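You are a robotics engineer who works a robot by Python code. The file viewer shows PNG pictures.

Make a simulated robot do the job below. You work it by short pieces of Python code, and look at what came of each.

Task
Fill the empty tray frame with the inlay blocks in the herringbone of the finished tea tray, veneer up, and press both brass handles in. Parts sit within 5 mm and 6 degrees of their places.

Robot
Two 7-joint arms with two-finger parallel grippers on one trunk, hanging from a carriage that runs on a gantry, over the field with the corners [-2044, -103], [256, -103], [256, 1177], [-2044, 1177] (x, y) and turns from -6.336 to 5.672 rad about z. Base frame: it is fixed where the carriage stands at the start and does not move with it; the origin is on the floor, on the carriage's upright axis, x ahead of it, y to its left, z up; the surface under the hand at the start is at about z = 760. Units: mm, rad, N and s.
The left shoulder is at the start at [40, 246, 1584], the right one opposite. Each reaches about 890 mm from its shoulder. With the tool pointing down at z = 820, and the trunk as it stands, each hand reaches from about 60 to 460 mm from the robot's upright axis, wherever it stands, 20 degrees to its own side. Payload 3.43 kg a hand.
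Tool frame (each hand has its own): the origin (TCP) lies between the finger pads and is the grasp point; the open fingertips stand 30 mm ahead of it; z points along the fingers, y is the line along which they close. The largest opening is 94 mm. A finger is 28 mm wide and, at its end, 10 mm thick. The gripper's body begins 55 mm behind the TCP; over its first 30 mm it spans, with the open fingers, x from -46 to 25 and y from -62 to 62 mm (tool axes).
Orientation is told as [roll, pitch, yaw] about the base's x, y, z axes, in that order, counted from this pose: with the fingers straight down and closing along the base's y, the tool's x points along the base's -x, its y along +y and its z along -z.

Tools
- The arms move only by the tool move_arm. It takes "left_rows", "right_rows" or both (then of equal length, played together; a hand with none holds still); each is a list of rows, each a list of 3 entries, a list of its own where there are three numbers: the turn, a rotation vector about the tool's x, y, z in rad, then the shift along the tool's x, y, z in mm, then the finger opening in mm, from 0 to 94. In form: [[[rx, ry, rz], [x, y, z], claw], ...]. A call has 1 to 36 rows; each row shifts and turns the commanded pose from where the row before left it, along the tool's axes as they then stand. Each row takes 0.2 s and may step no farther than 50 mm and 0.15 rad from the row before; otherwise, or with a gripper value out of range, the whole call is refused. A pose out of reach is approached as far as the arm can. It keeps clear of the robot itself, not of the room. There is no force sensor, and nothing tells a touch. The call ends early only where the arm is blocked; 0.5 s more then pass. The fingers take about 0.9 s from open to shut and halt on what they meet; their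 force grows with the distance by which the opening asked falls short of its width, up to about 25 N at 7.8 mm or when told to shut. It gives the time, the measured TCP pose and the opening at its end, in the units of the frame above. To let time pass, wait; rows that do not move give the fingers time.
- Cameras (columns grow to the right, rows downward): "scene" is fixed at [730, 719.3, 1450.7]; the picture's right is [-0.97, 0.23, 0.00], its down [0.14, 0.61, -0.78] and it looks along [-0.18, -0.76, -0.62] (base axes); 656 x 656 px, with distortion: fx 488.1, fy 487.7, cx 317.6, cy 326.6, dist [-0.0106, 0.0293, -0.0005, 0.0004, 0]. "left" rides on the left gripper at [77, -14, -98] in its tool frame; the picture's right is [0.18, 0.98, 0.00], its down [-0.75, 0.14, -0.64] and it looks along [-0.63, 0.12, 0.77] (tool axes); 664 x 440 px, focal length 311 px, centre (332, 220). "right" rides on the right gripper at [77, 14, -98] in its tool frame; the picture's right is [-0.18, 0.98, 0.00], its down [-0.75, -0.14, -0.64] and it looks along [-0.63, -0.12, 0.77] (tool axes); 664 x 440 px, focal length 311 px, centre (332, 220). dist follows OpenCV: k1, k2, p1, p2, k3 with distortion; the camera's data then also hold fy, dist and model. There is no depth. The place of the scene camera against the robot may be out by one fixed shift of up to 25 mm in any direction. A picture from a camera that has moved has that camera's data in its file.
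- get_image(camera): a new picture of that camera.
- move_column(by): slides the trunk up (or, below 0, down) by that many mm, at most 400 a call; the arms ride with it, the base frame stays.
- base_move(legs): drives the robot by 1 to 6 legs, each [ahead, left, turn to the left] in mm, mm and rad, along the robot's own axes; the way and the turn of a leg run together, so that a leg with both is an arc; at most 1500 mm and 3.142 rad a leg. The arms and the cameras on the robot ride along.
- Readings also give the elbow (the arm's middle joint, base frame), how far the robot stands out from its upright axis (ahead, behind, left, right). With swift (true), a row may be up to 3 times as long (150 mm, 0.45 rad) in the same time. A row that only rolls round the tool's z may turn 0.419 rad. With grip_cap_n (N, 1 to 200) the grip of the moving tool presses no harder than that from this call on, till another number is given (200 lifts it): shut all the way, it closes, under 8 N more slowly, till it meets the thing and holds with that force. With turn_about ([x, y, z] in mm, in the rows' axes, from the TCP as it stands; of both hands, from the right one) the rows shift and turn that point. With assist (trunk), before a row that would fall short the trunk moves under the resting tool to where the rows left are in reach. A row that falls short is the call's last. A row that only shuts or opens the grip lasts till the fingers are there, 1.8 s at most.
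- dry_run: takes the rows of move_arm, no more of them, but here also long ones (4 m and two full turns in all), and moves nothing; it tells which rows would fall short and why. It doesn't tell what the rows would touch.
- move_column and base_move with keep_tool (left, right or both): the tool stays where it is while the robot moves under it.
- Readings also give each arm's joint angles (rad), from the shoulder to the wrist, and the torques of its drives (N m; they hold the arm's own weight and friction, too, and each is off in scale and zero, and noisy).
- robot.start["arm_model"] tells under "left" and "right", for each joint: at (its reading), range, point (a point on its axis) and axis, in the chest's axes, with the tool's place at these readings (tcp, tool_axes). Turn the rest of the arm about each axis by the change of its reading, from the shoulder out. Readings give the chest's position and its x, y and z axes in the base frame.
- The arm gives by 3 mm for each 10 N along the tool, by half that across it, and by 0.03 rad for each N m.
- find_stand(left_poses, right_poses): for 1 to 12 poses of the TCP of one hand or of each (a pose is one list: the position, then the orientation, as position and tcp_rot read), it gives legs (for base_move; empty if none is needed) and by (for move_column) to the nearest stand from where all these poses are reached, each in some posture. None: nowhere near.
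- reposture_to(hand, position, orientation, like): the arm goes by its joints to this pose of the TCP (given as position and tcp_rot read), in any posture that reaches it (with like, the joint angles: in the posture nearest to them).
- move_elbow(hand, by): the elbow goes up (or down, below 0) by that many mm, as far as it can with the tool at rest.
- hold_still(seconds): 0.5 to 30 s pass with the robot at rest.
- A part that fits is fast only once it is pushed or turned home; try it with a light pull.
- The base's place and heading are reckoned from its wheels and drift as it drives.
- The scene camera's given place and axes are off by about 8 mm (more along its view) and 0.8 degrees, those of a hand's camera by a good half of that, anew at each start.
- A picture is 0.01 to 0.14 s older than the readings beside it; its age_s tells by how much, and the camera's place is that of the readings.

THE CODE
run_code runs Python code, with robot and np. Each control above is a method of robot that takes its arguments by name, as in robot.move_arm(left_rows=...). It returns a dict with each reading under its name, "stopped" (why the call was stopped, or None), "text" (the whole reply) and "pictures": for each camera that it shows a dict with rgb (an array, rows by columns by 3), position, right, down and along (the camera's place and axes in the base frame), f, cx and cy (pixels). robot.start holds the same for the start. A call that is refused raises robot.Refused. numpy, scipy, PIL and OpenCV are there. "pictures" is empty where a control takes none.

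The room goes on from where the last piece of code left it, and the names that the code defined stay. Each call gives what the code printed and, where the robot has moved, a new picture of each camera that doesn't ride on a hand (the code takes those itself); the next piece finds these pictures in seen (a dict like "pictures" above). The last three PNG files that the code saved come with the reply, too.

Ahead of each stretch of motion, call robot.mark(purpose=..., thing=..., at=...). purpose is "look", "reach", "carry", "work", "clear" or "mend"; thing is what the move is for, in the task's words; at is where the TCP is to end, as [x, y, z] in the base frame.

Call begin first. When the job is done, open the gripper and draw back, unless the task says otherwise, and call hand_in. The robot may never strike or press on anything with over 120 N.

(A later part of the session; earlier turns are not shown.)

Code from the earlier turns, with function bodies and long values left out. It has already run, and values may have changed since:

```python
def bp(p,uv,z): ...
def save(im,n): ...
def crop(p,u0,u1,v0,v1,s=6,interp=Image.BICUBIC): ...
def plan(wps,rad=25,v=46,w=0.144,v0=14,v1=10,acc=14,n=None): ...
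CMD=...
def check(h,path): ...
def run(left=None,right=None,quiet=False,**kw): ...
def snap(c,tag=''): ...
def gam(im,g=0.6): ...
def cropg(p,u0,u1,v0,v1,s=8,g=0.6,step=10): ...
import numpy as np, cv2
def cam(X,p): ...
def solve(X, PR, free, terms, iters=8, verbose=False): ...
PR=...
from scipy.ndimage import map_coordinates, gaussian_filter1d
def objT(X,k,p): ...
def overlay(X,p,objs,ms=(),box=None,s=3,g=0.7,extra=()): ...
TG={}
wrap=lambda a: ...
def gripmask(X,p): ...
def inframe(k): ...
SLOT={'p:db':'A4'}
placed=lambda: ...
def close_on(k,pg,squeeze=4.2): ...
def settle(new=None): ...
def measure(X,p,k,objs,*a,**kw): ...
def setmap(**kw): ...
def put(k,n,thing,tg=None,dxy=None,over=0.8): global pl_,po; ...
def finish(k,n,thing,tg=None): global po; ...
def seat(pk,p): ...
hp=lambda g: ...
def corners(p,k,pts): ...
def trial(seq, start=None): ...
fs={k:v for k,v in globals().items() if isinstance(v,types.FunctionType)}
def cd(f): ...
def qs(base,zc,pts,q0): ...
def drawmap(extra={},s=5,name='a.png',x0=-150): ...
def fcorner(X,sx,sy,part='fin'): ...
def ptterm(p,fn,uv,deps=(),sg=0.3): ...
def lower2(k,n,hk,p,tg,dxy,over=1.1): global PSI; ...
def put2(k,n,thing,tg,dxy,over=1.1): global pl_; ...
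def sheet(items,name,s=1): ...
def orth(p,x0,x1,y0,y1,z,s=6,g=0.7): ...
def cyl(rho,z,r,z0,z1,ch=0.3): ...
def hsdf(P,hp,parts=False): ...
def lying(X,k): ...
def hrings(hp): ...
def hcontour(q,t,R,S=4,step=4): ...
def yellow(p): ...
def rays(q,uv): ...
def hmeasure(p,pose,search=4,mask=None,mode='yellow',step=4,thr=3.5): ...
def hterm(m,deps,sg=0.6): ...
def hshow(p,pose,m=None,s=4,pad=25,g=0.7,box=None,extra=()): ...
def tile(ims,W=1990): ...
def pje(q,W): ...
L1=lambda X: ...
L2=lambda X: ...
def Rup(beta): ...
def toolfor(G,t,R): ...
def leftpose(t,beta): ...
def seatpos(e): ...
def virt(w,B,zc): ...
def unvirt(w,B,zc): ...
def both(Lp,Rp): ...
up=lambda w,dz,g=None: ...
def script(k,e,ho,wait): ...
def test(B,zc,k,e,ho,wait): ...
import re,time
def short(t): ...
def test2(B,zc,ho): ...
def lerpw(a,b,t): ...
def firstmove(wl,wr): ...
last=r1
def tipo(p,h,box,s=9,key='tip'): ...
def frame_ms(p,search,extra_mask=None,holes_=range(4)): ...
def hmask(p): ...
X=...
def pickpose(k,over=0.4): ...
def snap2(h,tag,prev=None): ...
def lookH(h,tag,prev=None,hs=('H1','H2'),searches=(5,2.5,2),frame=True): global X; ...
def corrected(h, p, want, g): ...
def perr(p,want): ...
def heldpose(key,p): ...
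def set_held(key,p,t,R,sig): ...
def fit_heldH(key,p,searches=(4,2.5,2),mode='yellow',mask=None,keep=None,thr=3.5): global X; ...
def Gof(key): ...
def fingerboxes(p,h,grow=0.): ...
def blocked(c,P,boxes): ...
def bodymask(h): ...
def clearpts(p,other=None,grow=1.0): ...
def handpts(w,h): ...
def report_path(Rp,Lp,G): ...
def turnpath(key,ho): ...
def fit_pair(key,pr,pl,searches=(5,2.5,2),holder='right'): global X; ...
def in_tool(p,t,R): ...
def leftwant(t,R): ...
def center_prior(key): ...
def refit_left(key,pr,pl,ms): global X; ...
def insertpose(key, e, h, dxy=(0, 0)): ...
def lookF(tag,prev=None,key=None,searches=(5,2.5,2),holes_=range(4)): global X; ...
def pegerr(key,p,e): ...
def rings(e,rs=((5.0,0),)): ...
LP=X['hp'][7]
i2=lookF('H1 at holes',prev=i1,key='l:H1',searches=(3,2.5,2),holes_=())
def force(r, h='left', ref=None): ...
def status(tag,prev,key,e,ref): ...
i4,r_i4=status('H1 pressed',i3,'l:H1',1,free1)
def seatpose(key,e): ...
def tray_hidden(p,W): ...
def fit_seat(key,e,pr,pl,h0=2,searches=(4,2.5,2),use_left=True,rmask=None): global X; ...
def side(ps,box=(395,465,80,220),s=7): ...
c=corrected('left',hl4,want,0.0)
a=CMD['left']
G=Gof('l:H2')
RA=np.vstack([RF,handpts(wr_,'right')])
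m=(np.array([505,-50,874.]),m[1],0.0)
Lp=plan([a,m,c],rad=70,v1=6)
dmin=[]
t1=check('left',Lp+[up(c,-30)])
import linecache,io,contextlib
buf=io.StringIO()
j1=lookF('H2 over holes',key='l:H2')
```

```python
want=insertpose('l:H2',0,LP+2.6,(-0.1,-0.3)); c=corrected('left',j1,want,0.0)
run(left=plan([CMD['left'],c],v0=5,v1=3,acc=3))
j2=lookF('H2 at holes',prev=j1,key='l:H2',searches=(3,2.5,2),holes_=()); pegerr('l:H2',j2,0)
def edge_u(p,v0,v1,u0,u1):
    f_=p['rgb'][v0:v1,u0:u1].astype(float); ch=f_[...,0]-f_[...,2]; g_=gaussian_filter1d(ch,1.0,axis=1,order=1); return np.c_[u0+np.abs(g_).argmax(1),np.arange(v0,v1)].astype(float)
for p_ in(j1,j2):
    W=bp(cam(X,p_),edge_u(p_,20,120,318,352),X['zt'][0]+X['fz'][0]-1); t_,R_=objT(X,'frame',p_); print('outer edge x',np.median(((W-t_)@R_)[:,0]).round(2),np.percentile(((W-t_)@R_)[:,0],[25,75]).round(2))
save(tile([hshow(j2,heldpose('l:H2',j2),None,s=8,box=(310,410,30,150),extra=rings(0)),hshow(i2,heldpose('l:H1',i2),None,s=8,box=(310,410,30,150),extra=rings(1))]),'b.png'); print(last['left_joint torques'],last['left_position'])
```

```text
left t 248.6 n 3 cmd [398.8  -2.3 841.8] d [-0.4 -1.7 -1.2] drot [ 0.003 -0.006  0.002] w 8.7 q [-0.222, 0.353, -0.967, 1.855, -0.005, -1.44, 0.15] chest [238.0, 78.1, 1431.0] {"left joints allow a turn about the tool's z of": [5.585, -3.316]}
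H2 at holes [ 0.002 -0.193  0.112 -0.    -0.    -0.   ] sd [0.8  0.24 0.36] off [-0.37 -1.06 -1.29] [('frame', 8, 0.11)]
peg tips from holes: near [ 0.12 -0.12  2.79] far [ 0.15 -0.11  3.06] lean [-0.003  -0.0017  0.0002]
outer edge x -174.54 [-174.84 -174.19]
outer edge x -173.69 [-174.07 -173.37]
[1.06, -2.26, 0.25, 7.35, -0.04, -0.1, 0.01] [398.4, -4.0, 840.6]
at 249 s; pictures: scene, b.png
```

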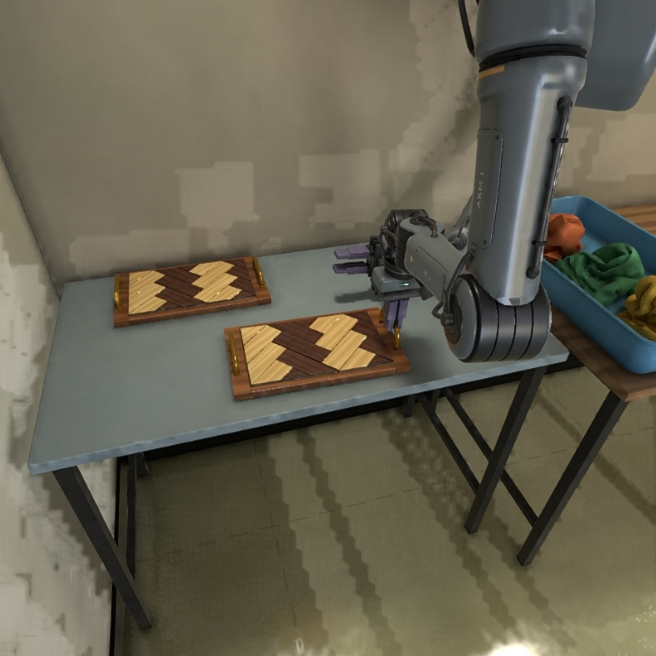

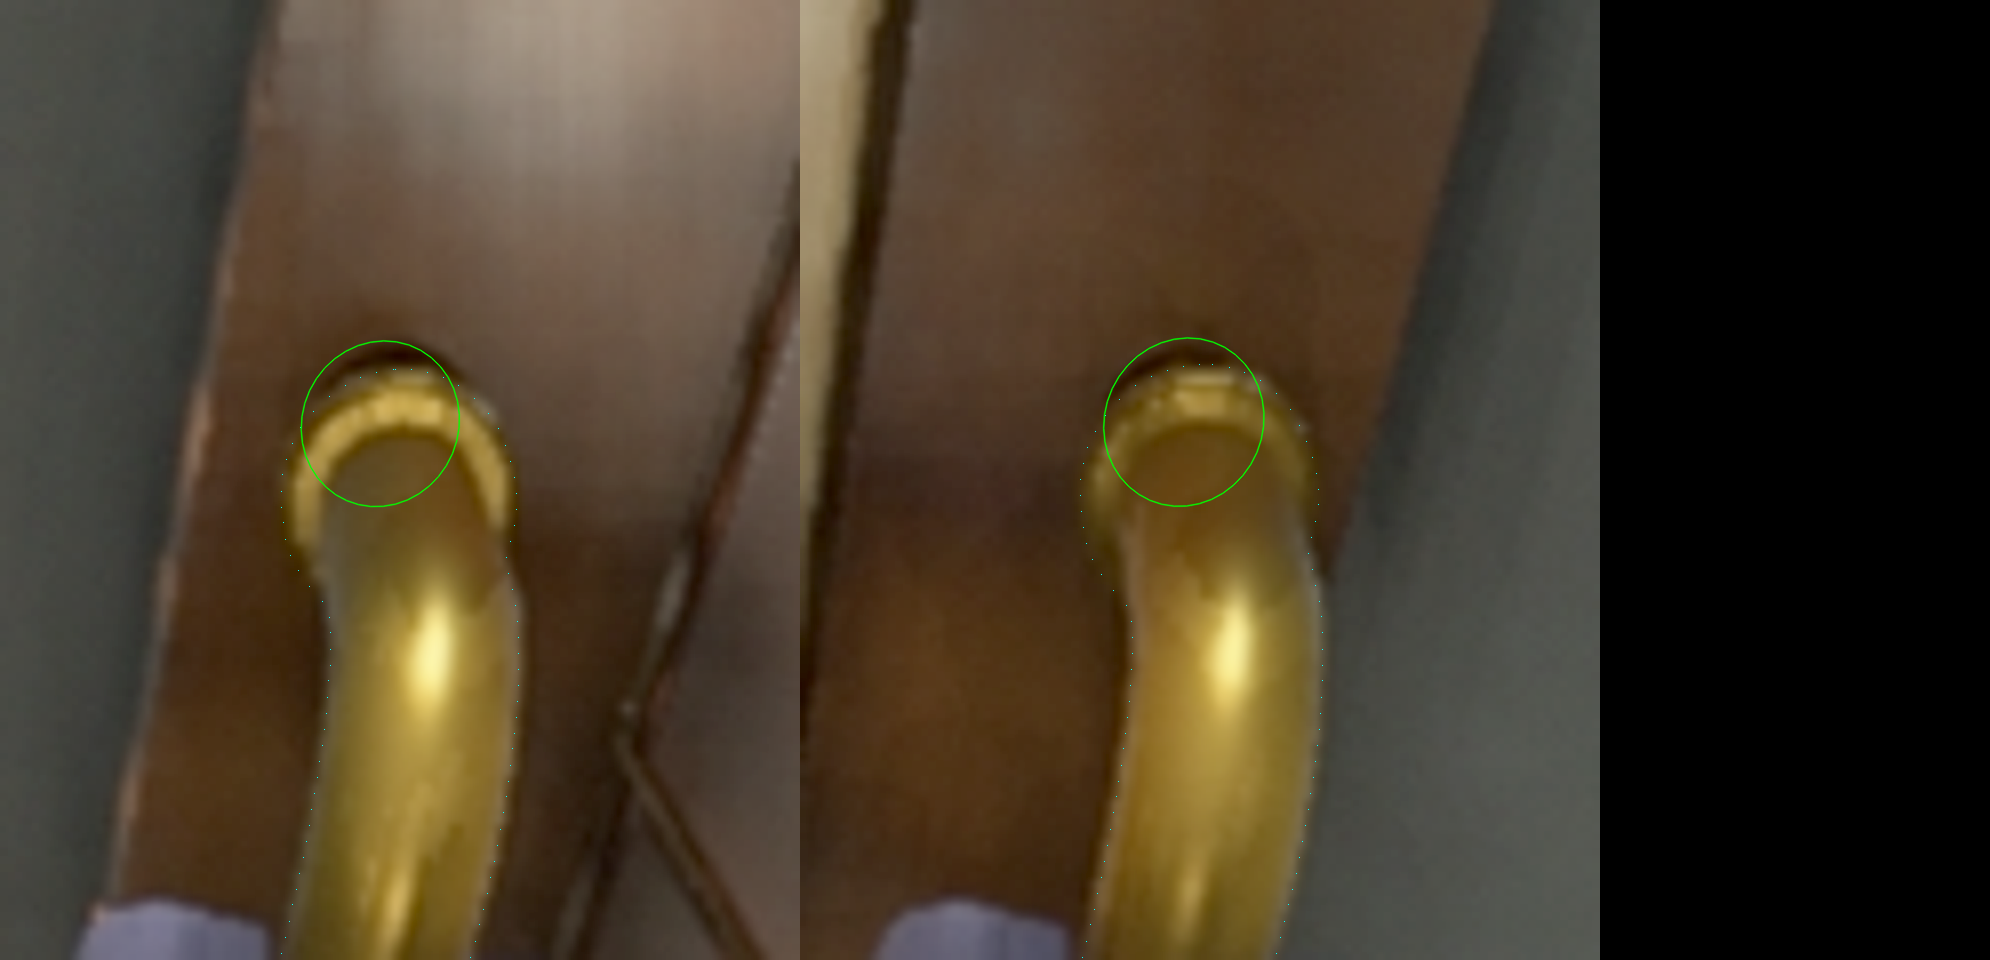

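```python
X['pic%d'%j2['idx']][0]-=0.75; pegerr('l:H2',j2,0)
free2=last; want=insertpose('l:H2',0,0,(0,-0.3)); SEAT=corrected('left',j2,want,0.0)
robot.mark(purpose='work',thing='second brass handle',at=[float(v) for v in want[0]])
run(left=[up(SEAT,z_) for z_ in(11,8,5,2,-1,-4,-7)])
j4=lookF('H2 pressed',key='l:H2',searches=(4,2.5,2),holes_=()); pegerr('l:H2',j4,0); print(force(last,ref=free2),last['left_joint torques'],last['left_position'],last['stopped'])
s_j4=snap('scene','H2 pressed')
save(tile([cropg(p_,290,410,30,270,s=4,g=0.7) for p_ in (j2,j4,i4)]),'a.png')
```

```text
peg tips from holes: near [-0.63 -0.12  2.79] far [-0.6  -0.11  3.06] lean [-0.003  -0.0017  0.0002]
left t 250.4 n 7 cmd [399.5  -2.6 822.3] d [-0.1 -1.1  5.9] drot [ 0.006 -0.003  0.002] w 8.8 q [-0.22, 0.339, -0.958, 1.808, -0.012, -1.407, 0.143] chest [238.0, 78.4, 1431.1] {"left joints allow a turn about the tool's z of": [5.411, -2.793]}
H2 pressed [ 0.    -0.049  0.034 -0.     0.     0.   ] sd [0.8  0.61 0.48] off [ 0.11 -0.82  5.12] [('frame', 6, 0.06)]
peg tips from holes: near [  1.13   0.09 -10.1 ] far [  1.09   0.1  -10.34] lean [ 0.0026  0.0017 -0.0005]
[  1.4  -3.1 -11.9] [1.38, -0.75, 0.86, 3.96, 0.12, 0.42, 0.02] [399.4, -3.7, 828.2] None
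at 250 s; pictures: scene, a.png
```

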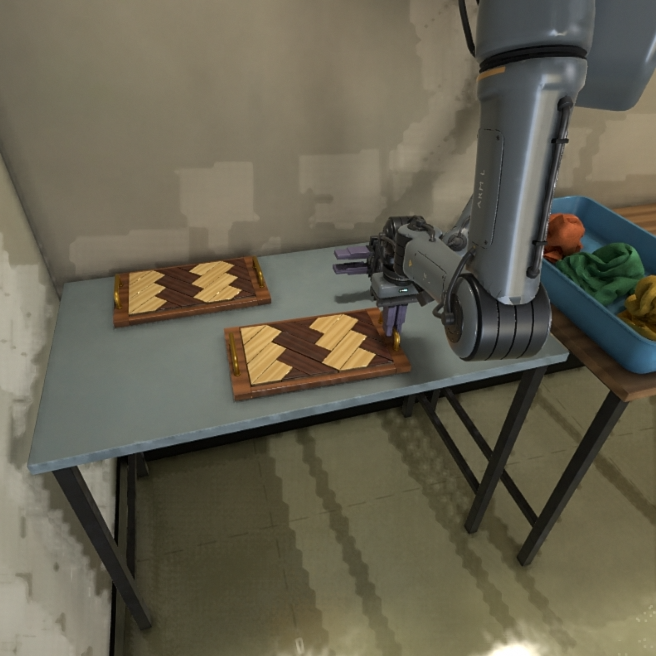

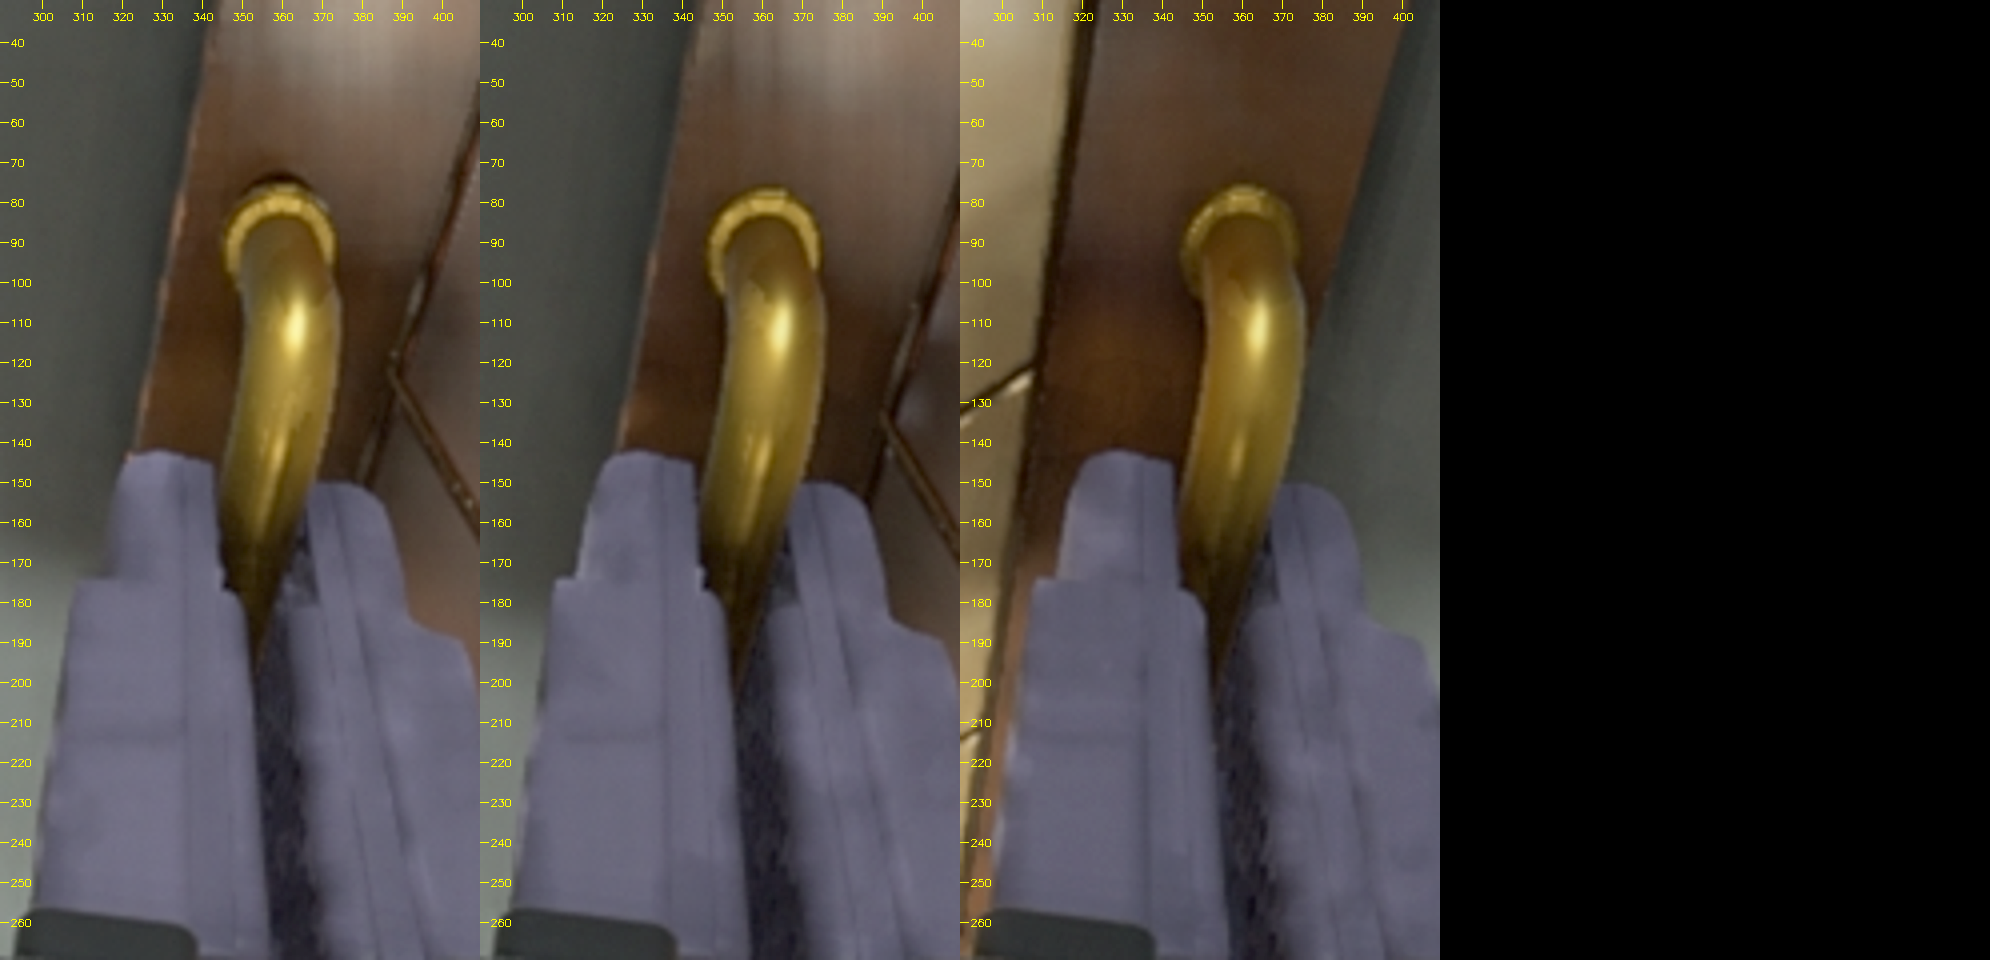

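```python
run(left=[up(SEAT,z_) for z_ in(-3,0,1.6,3.0)])
j5=snap2('left','H2 pull'); r_j5=snap2('right','H2 pull'); s_j5=snap('scene','H2 pull'); print(force(last,ref=free2),last['left_position'])
def shiftof(a,b,box):
    u0,u1,v0,v1=box; f_=lambda p_:hp(cv2.cvtColor(np.ascontiguousarray(p_['rgb']),cv2.COLOR_RGB2GRAY).astype(np.float32))[v0:v1,u0:u1]
    return np.round(cv2.phaseCorrelate(f_(a),f_(b),cv2.createHanningWindow((u1-u0,v1-v0),cv2.CV_32F))[0],2)
print('tray in the hand camera, pressed->pull',shiftof(j4,j5,(410,500,110,230)),' for 12 mm of true travel',shiftof(j2,j4,(410,500,110,230)))
print('tray end in the scene',shiftof(s_j4,s_j5,(340,415,335,385)))
save(tile([cropg(p_,300,520,30,290,s=4,g=0.7) for p_ in (j4,j5)]+[cropg(p_,340,430,300,390,s=8,g=0.8) for p_ in (s_j4,s_j5)]),'a.png')
```

```text
left t 252.1 n 4 cmd [399.5  -2.6 832.3] d [ 0.7  0.1 -0.9] drot [ 0.003 -0.003  0.005] w 8.7 q [-0.225, 0.34, -0.951, 1.82, -0.014, -1.417, 0.14] chest [237.7, 78.0, 1431.0] {"left joints allow a turn about the tool's z of": [5.585, -3.142]}
[ 1.  -0.5  2.8] [400.2, -2.5, 831.4]
tray in the hand camera, pressed->pull [-0.71 -0.49]  for 12 mm of true travel [-0.07 15.68]
tray end in the scene [ 0.42 -1.08]
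at 252 s; pictures: scene, a.png
```

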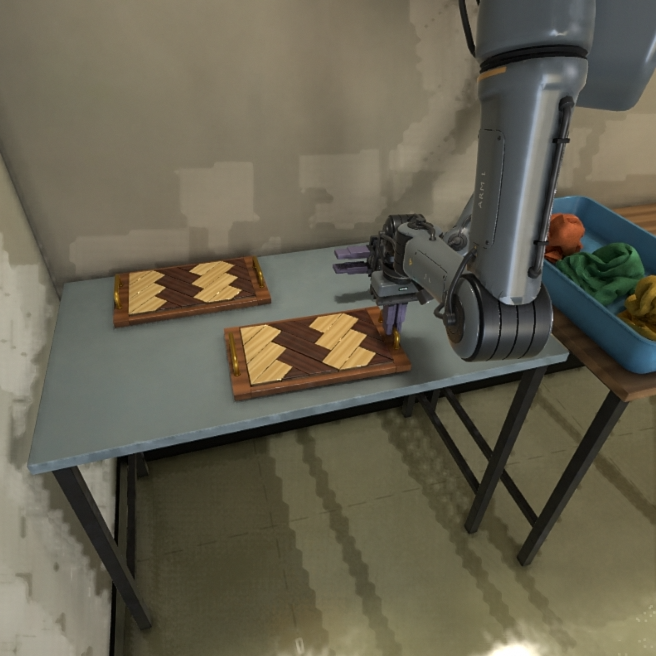

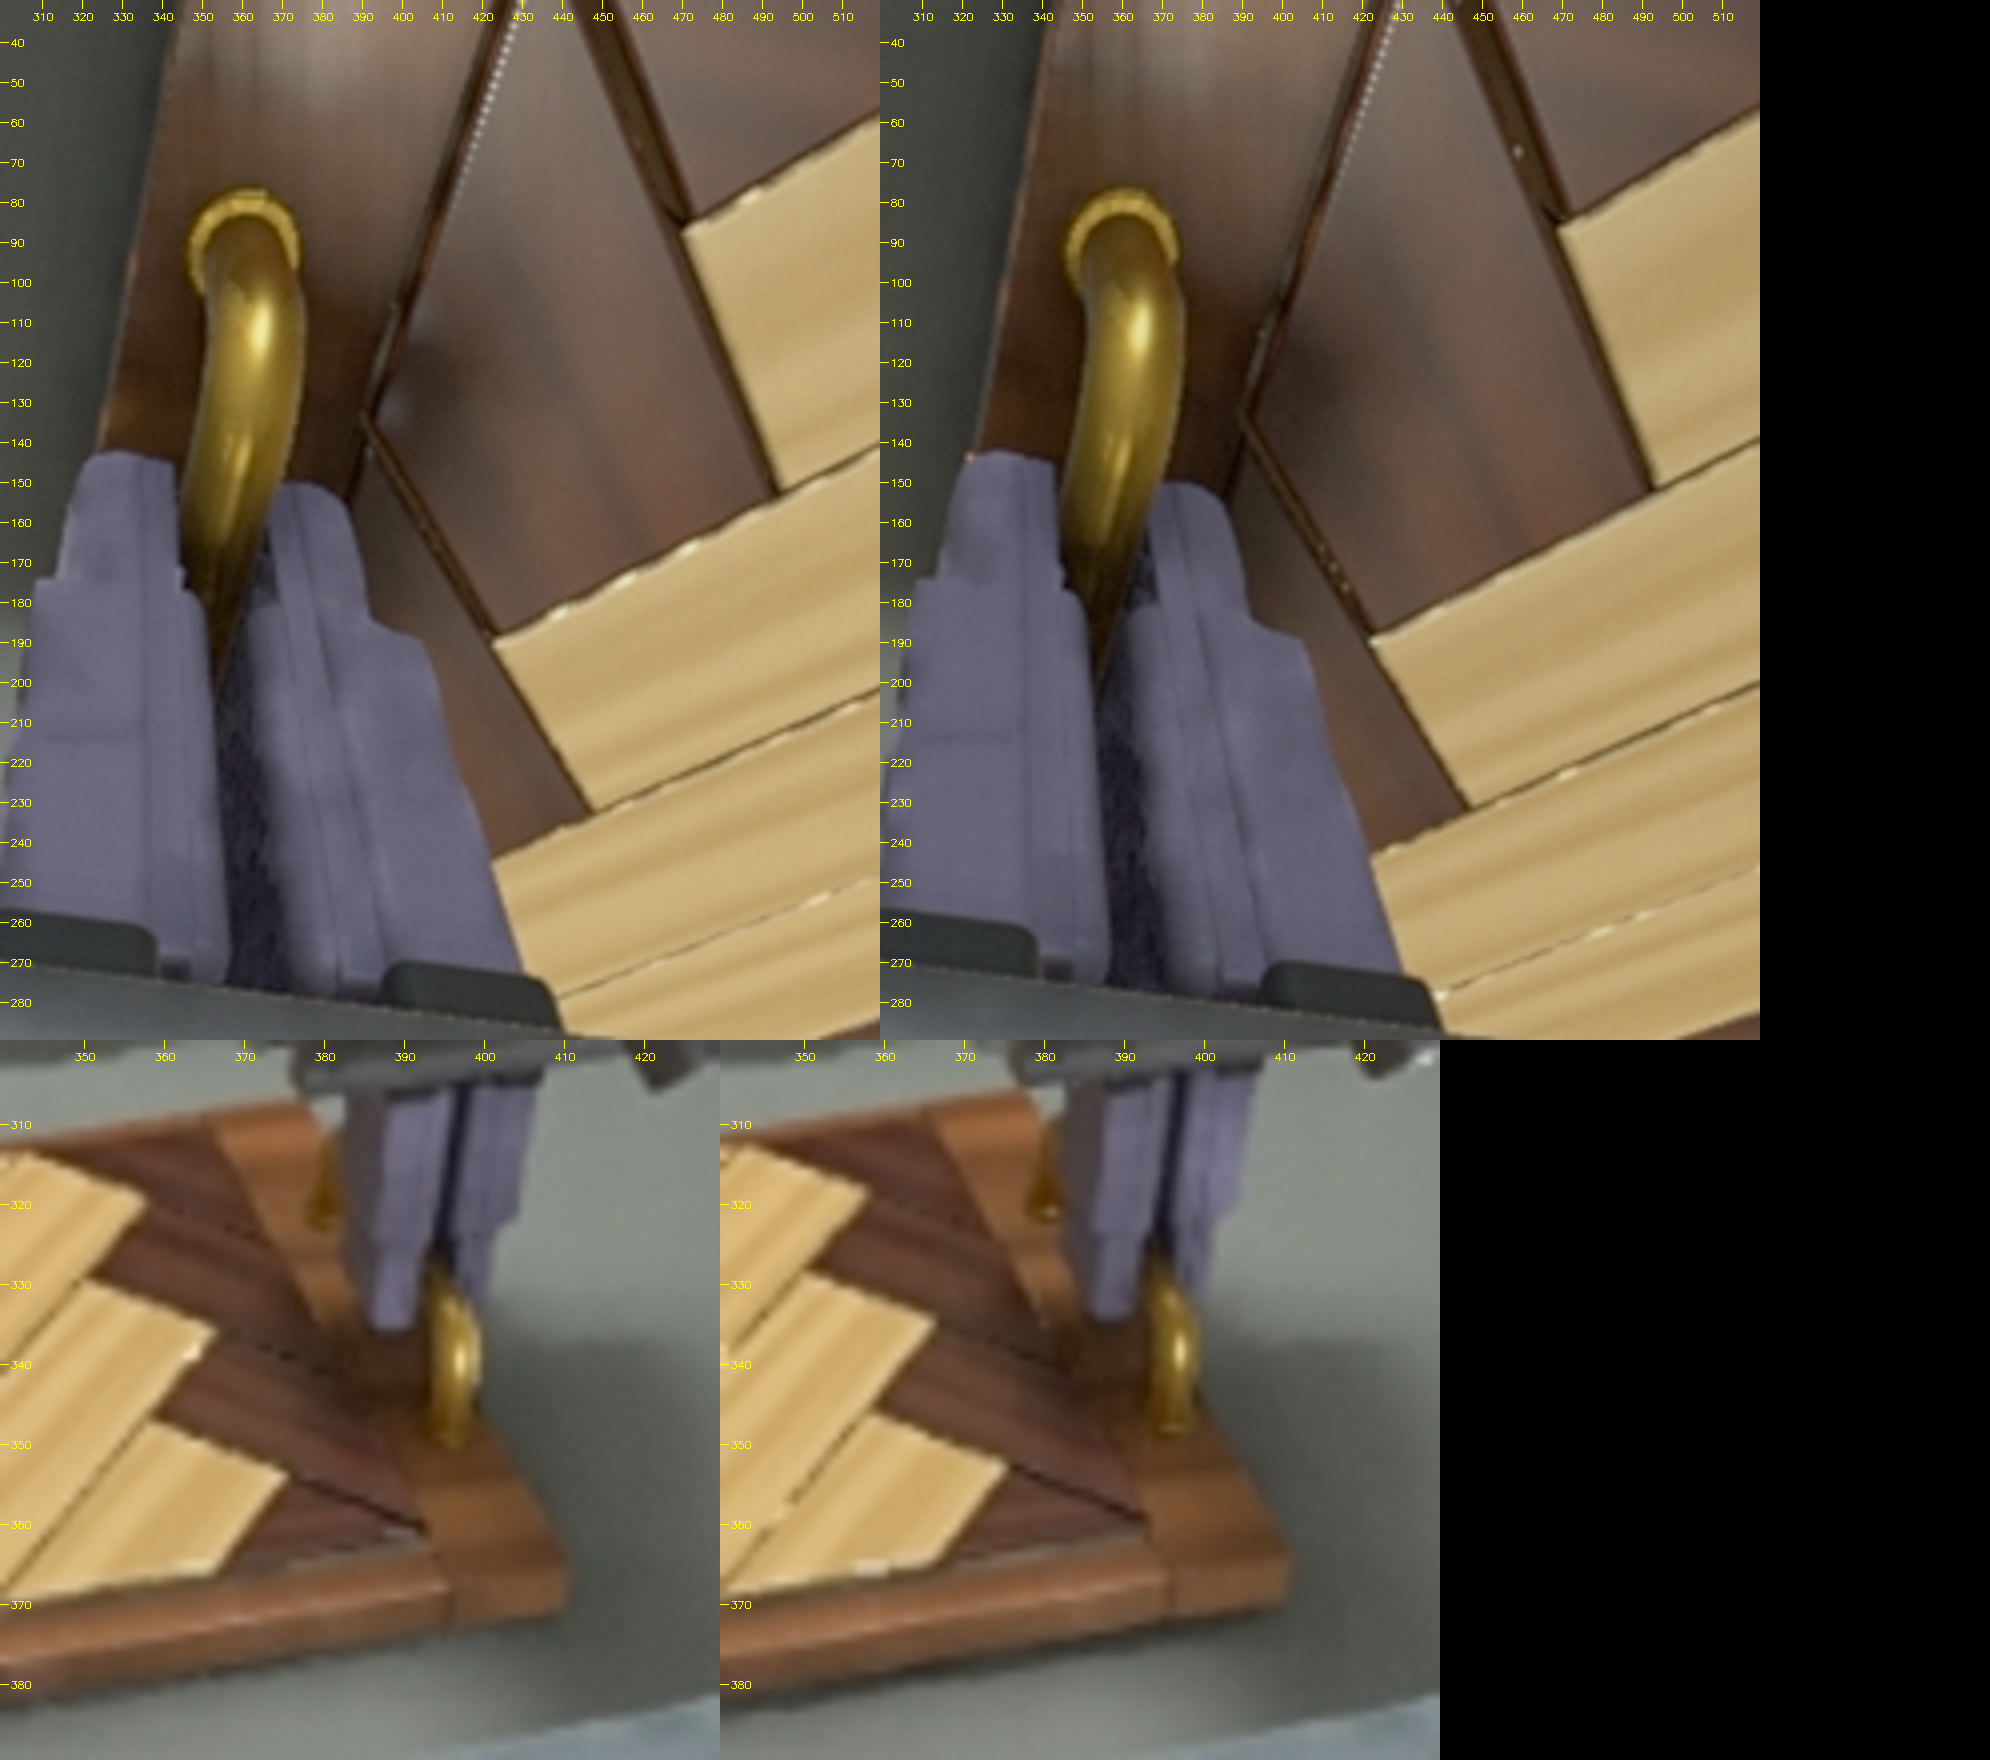

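```python
s0=up(SEAT,-0.2); end=(s0[0]+[-40,0,95],s0[1],60)
Lq=plan([up(s0,0,26),up(s0,32,30),end],rad=16,v=30,v0=9,v1=8,acc=9)
t1=check('left',[s0,up(s0,0,26)]+Lq); print(t1); assert 'every row' in t1
run(left=[up(SEAT,1.3),s0])
robot.mark(purpose='clear',thing='second brass handle',at=[float(v) for v in end[0]])
run(left=[up(s0,0,26)])
run(left=Lq)
f1=lookF('final',searches=(5,3,2),holes_=()); fr=snap2('right','final'); fs_=snap('scene','final')
im=overlay(X,f1,['frame']+placed(),box=(0,664,0,300),s=3)
save(np.vstack([im,gam(crop(f1,0,664,0,300,3),.7)]),'a.png'); save(gam(crop(fs_,95,430,240,410,5),.85),'b.png')
```

```text
every row is in reach
left t 253.6 n 2 cmd [399.5  -2.6 829.1] d [ 0.5 -1.  -1. ] drot [ 0.004 -0.005  0.003] w 8.7 q [-0.22, 0.342, -0.958, 1.812, -0.01, -1.41, 0.143] chest [238.0, 78.0, 1431.0] {"left joints allow a turn about the tool's z of": [5.585, -2.967]}
left t 254.4 n 1 cmd [399.5  -2.6 829.1] d [ 0.5 -1.  -1. ] drot [ 0.004 -0.005  0.003] w 25.6 q [-0.22, 0.342, -0.958, 1.812, -0.01, -1.41, 0.143] chest [238.0, 78.0, 1431.0] {"left joints allow a turn about the tool's z of": [5.585, -2.967]}
left t 256.1 n 7 cmd [359.5  -2.6 924.1] d [ 0.5 -1.1 -0.1] drot [ 0.004 -0.001  0.004] w 60.2 q [-0.176, 0.379, -1.115, 2.084, 0.017, -1.674, 0.267] chest [238.0, 78.0, 1431.0] {"left joints allow a turn about the tool's z of": [4.014, -3.491]}
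final [-1.166  0.203 -0.729  0.     0.001  0.001] sd [0.16 0.26 0.34] off [-0.55 -0.98 -1.11] [('frame', 41, 0.06)]
at 256 s; pictures: scene, a.png, b.png
```

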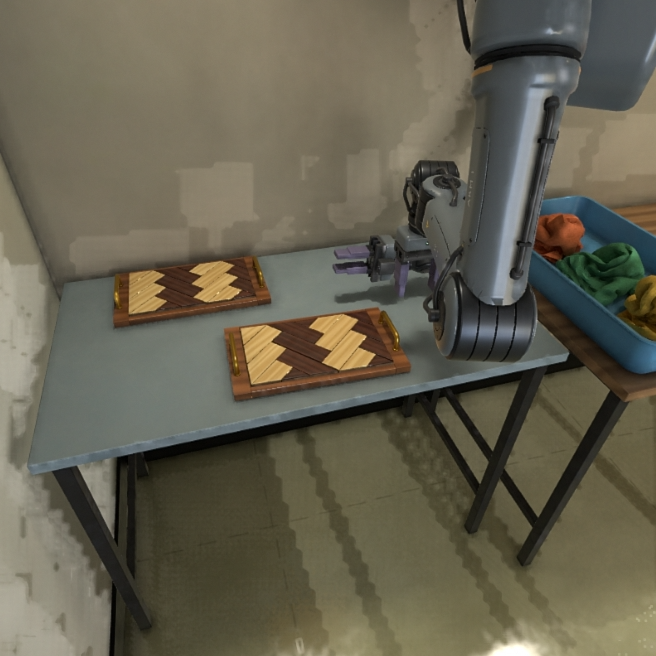

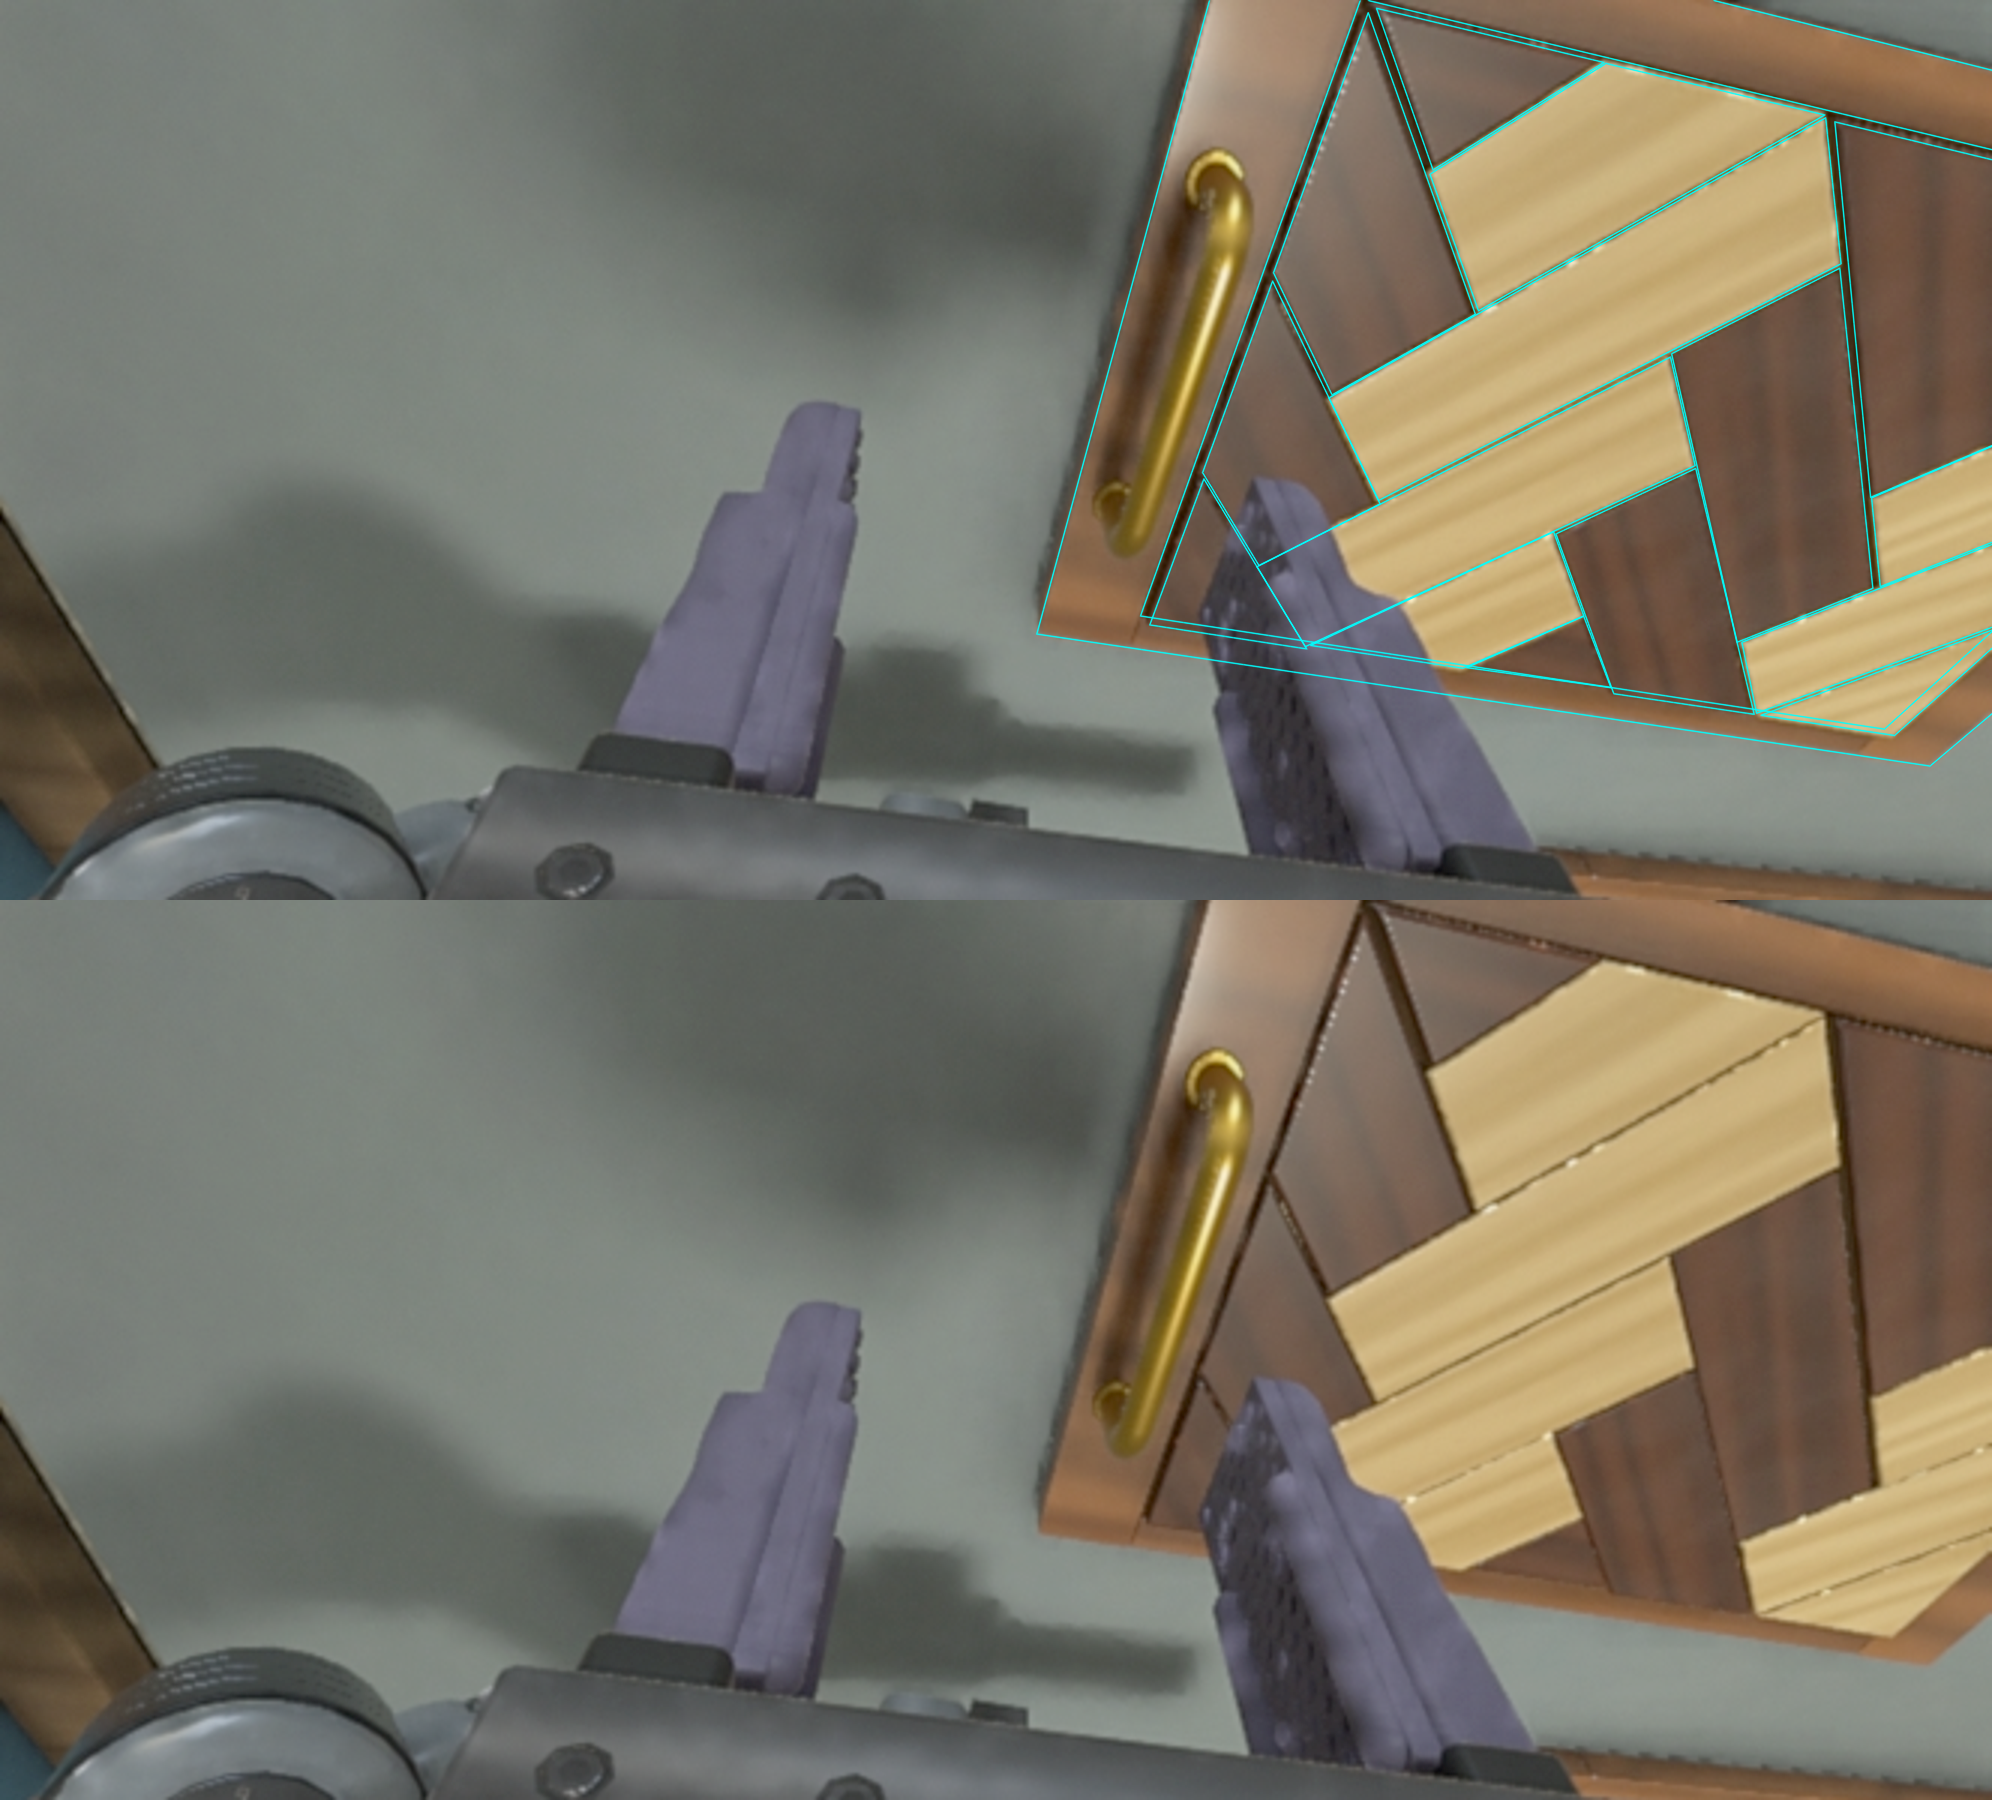

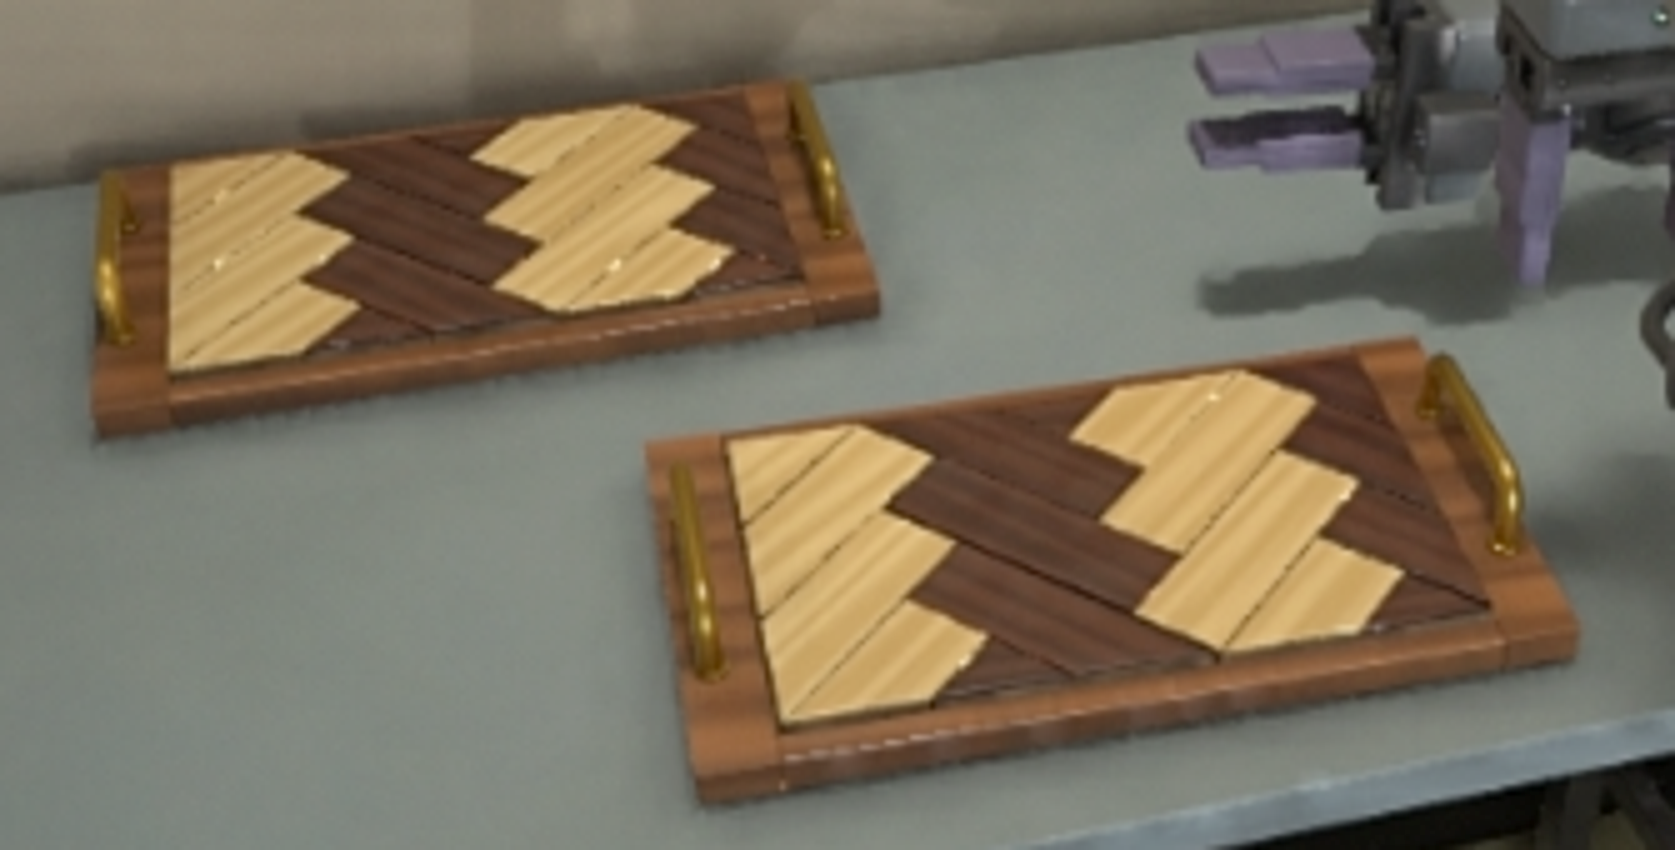

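```python
for k_ in placed():
    e=inframe(k_)-TG[SLOT[k_]]; print(SLOT[k_],np.hypot(*e[:2]).round(1),np.degrees(wrap(e[2])).round(1),end=' | ')
print()
for key,e,p_ in(('s:H2',0,f1),('s:H1',1,fr)):
    X[key]=np.zeros(6); PR[key]=(np.zeros(6),np.array([1,1,4,.05,.05,.02])); pose=seatpose(key,e)
    if p_ is fr:
        PR['pic%d'%fr['idx']]=(np.array([0,1.5,-1,0,0,0]),np.array([.8,.8,.8,.002,.002,.002])); fit_seat(key,e,fr,None,0)
    else:
        for se in(3,2,2):
            m=hmeasure(p_,pose,se,gripmask(X,p_),step=2,thr=2.5); X,sd,res=solve(X,PR,[key],[hterm(m,[key,'frame'])],iters=3)
        print(key,X[key].round(3),sd[key].round(3),len(res[0]),np.median(np.abs(res[0])).round(2))
X['s:0']=np.zeros(6)
save(tile([hshow(f1,seatpose('s:0',0),None,s=7,pad=15),hshow(fr,seatpose('s:0',1),None,s=9,pad=20)]),'a.png')
```

```text
A4 1.3 -0.1 | A3 0.4 0.0 | A2 0.2 0.0 | A1 0.5 0.0 | B1 0.8 0.1 | B2 1.6 0.1 | B3 0.9 -0.1 | B4 1.6 0.1 | C5 2.8 0.8 | C4 0.7 0.3 | C3 2.0 -0.0 | C2 0.8 -0.1 | C1 2.0 -0.1 | D1 1.6 -0.0 | D2 1.0 0.0 | D3 1.3 -0.5 | D4 0.9 0.0 | 
s:H2 [ 1.169 -1.153 -4.44  -0.014  0.001 -0.008] [0.255 0.313 0.815 0.013 0.006 0.003] 141 0.58
s:H1 [ 0.028 -0.1   -0.173 -0.004 -0.    -0.   ] sd [0.291 0.277 0.296 0.006 0.017 0.003] [array([-0.105,  0.414, -1.659, -0.001,  0.002, -0.001])] [(76, 0.32), (58, 0.24)]
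at 256 s; pictures: a.png
```

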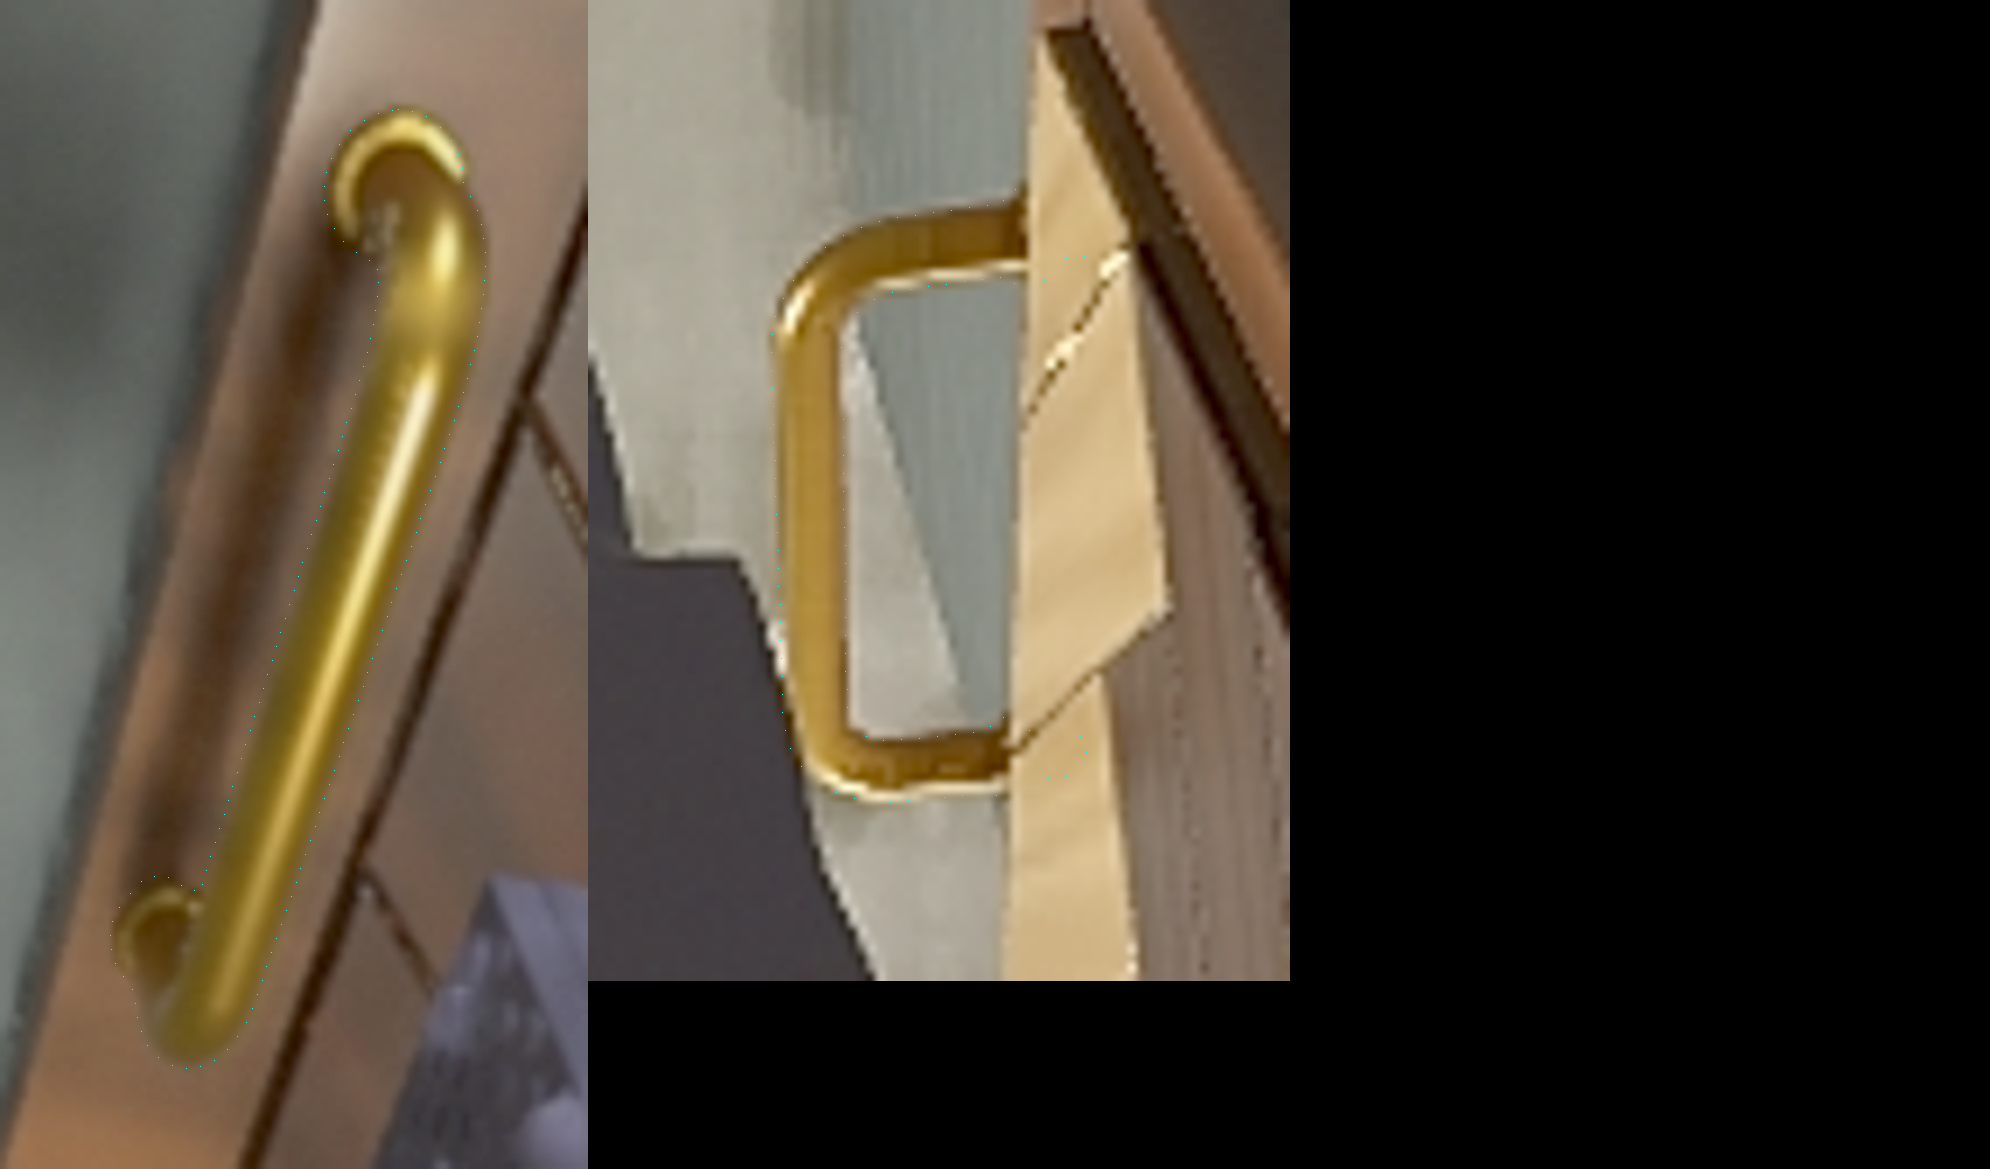

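Request:
hand_in()

```text
Handed in.
```

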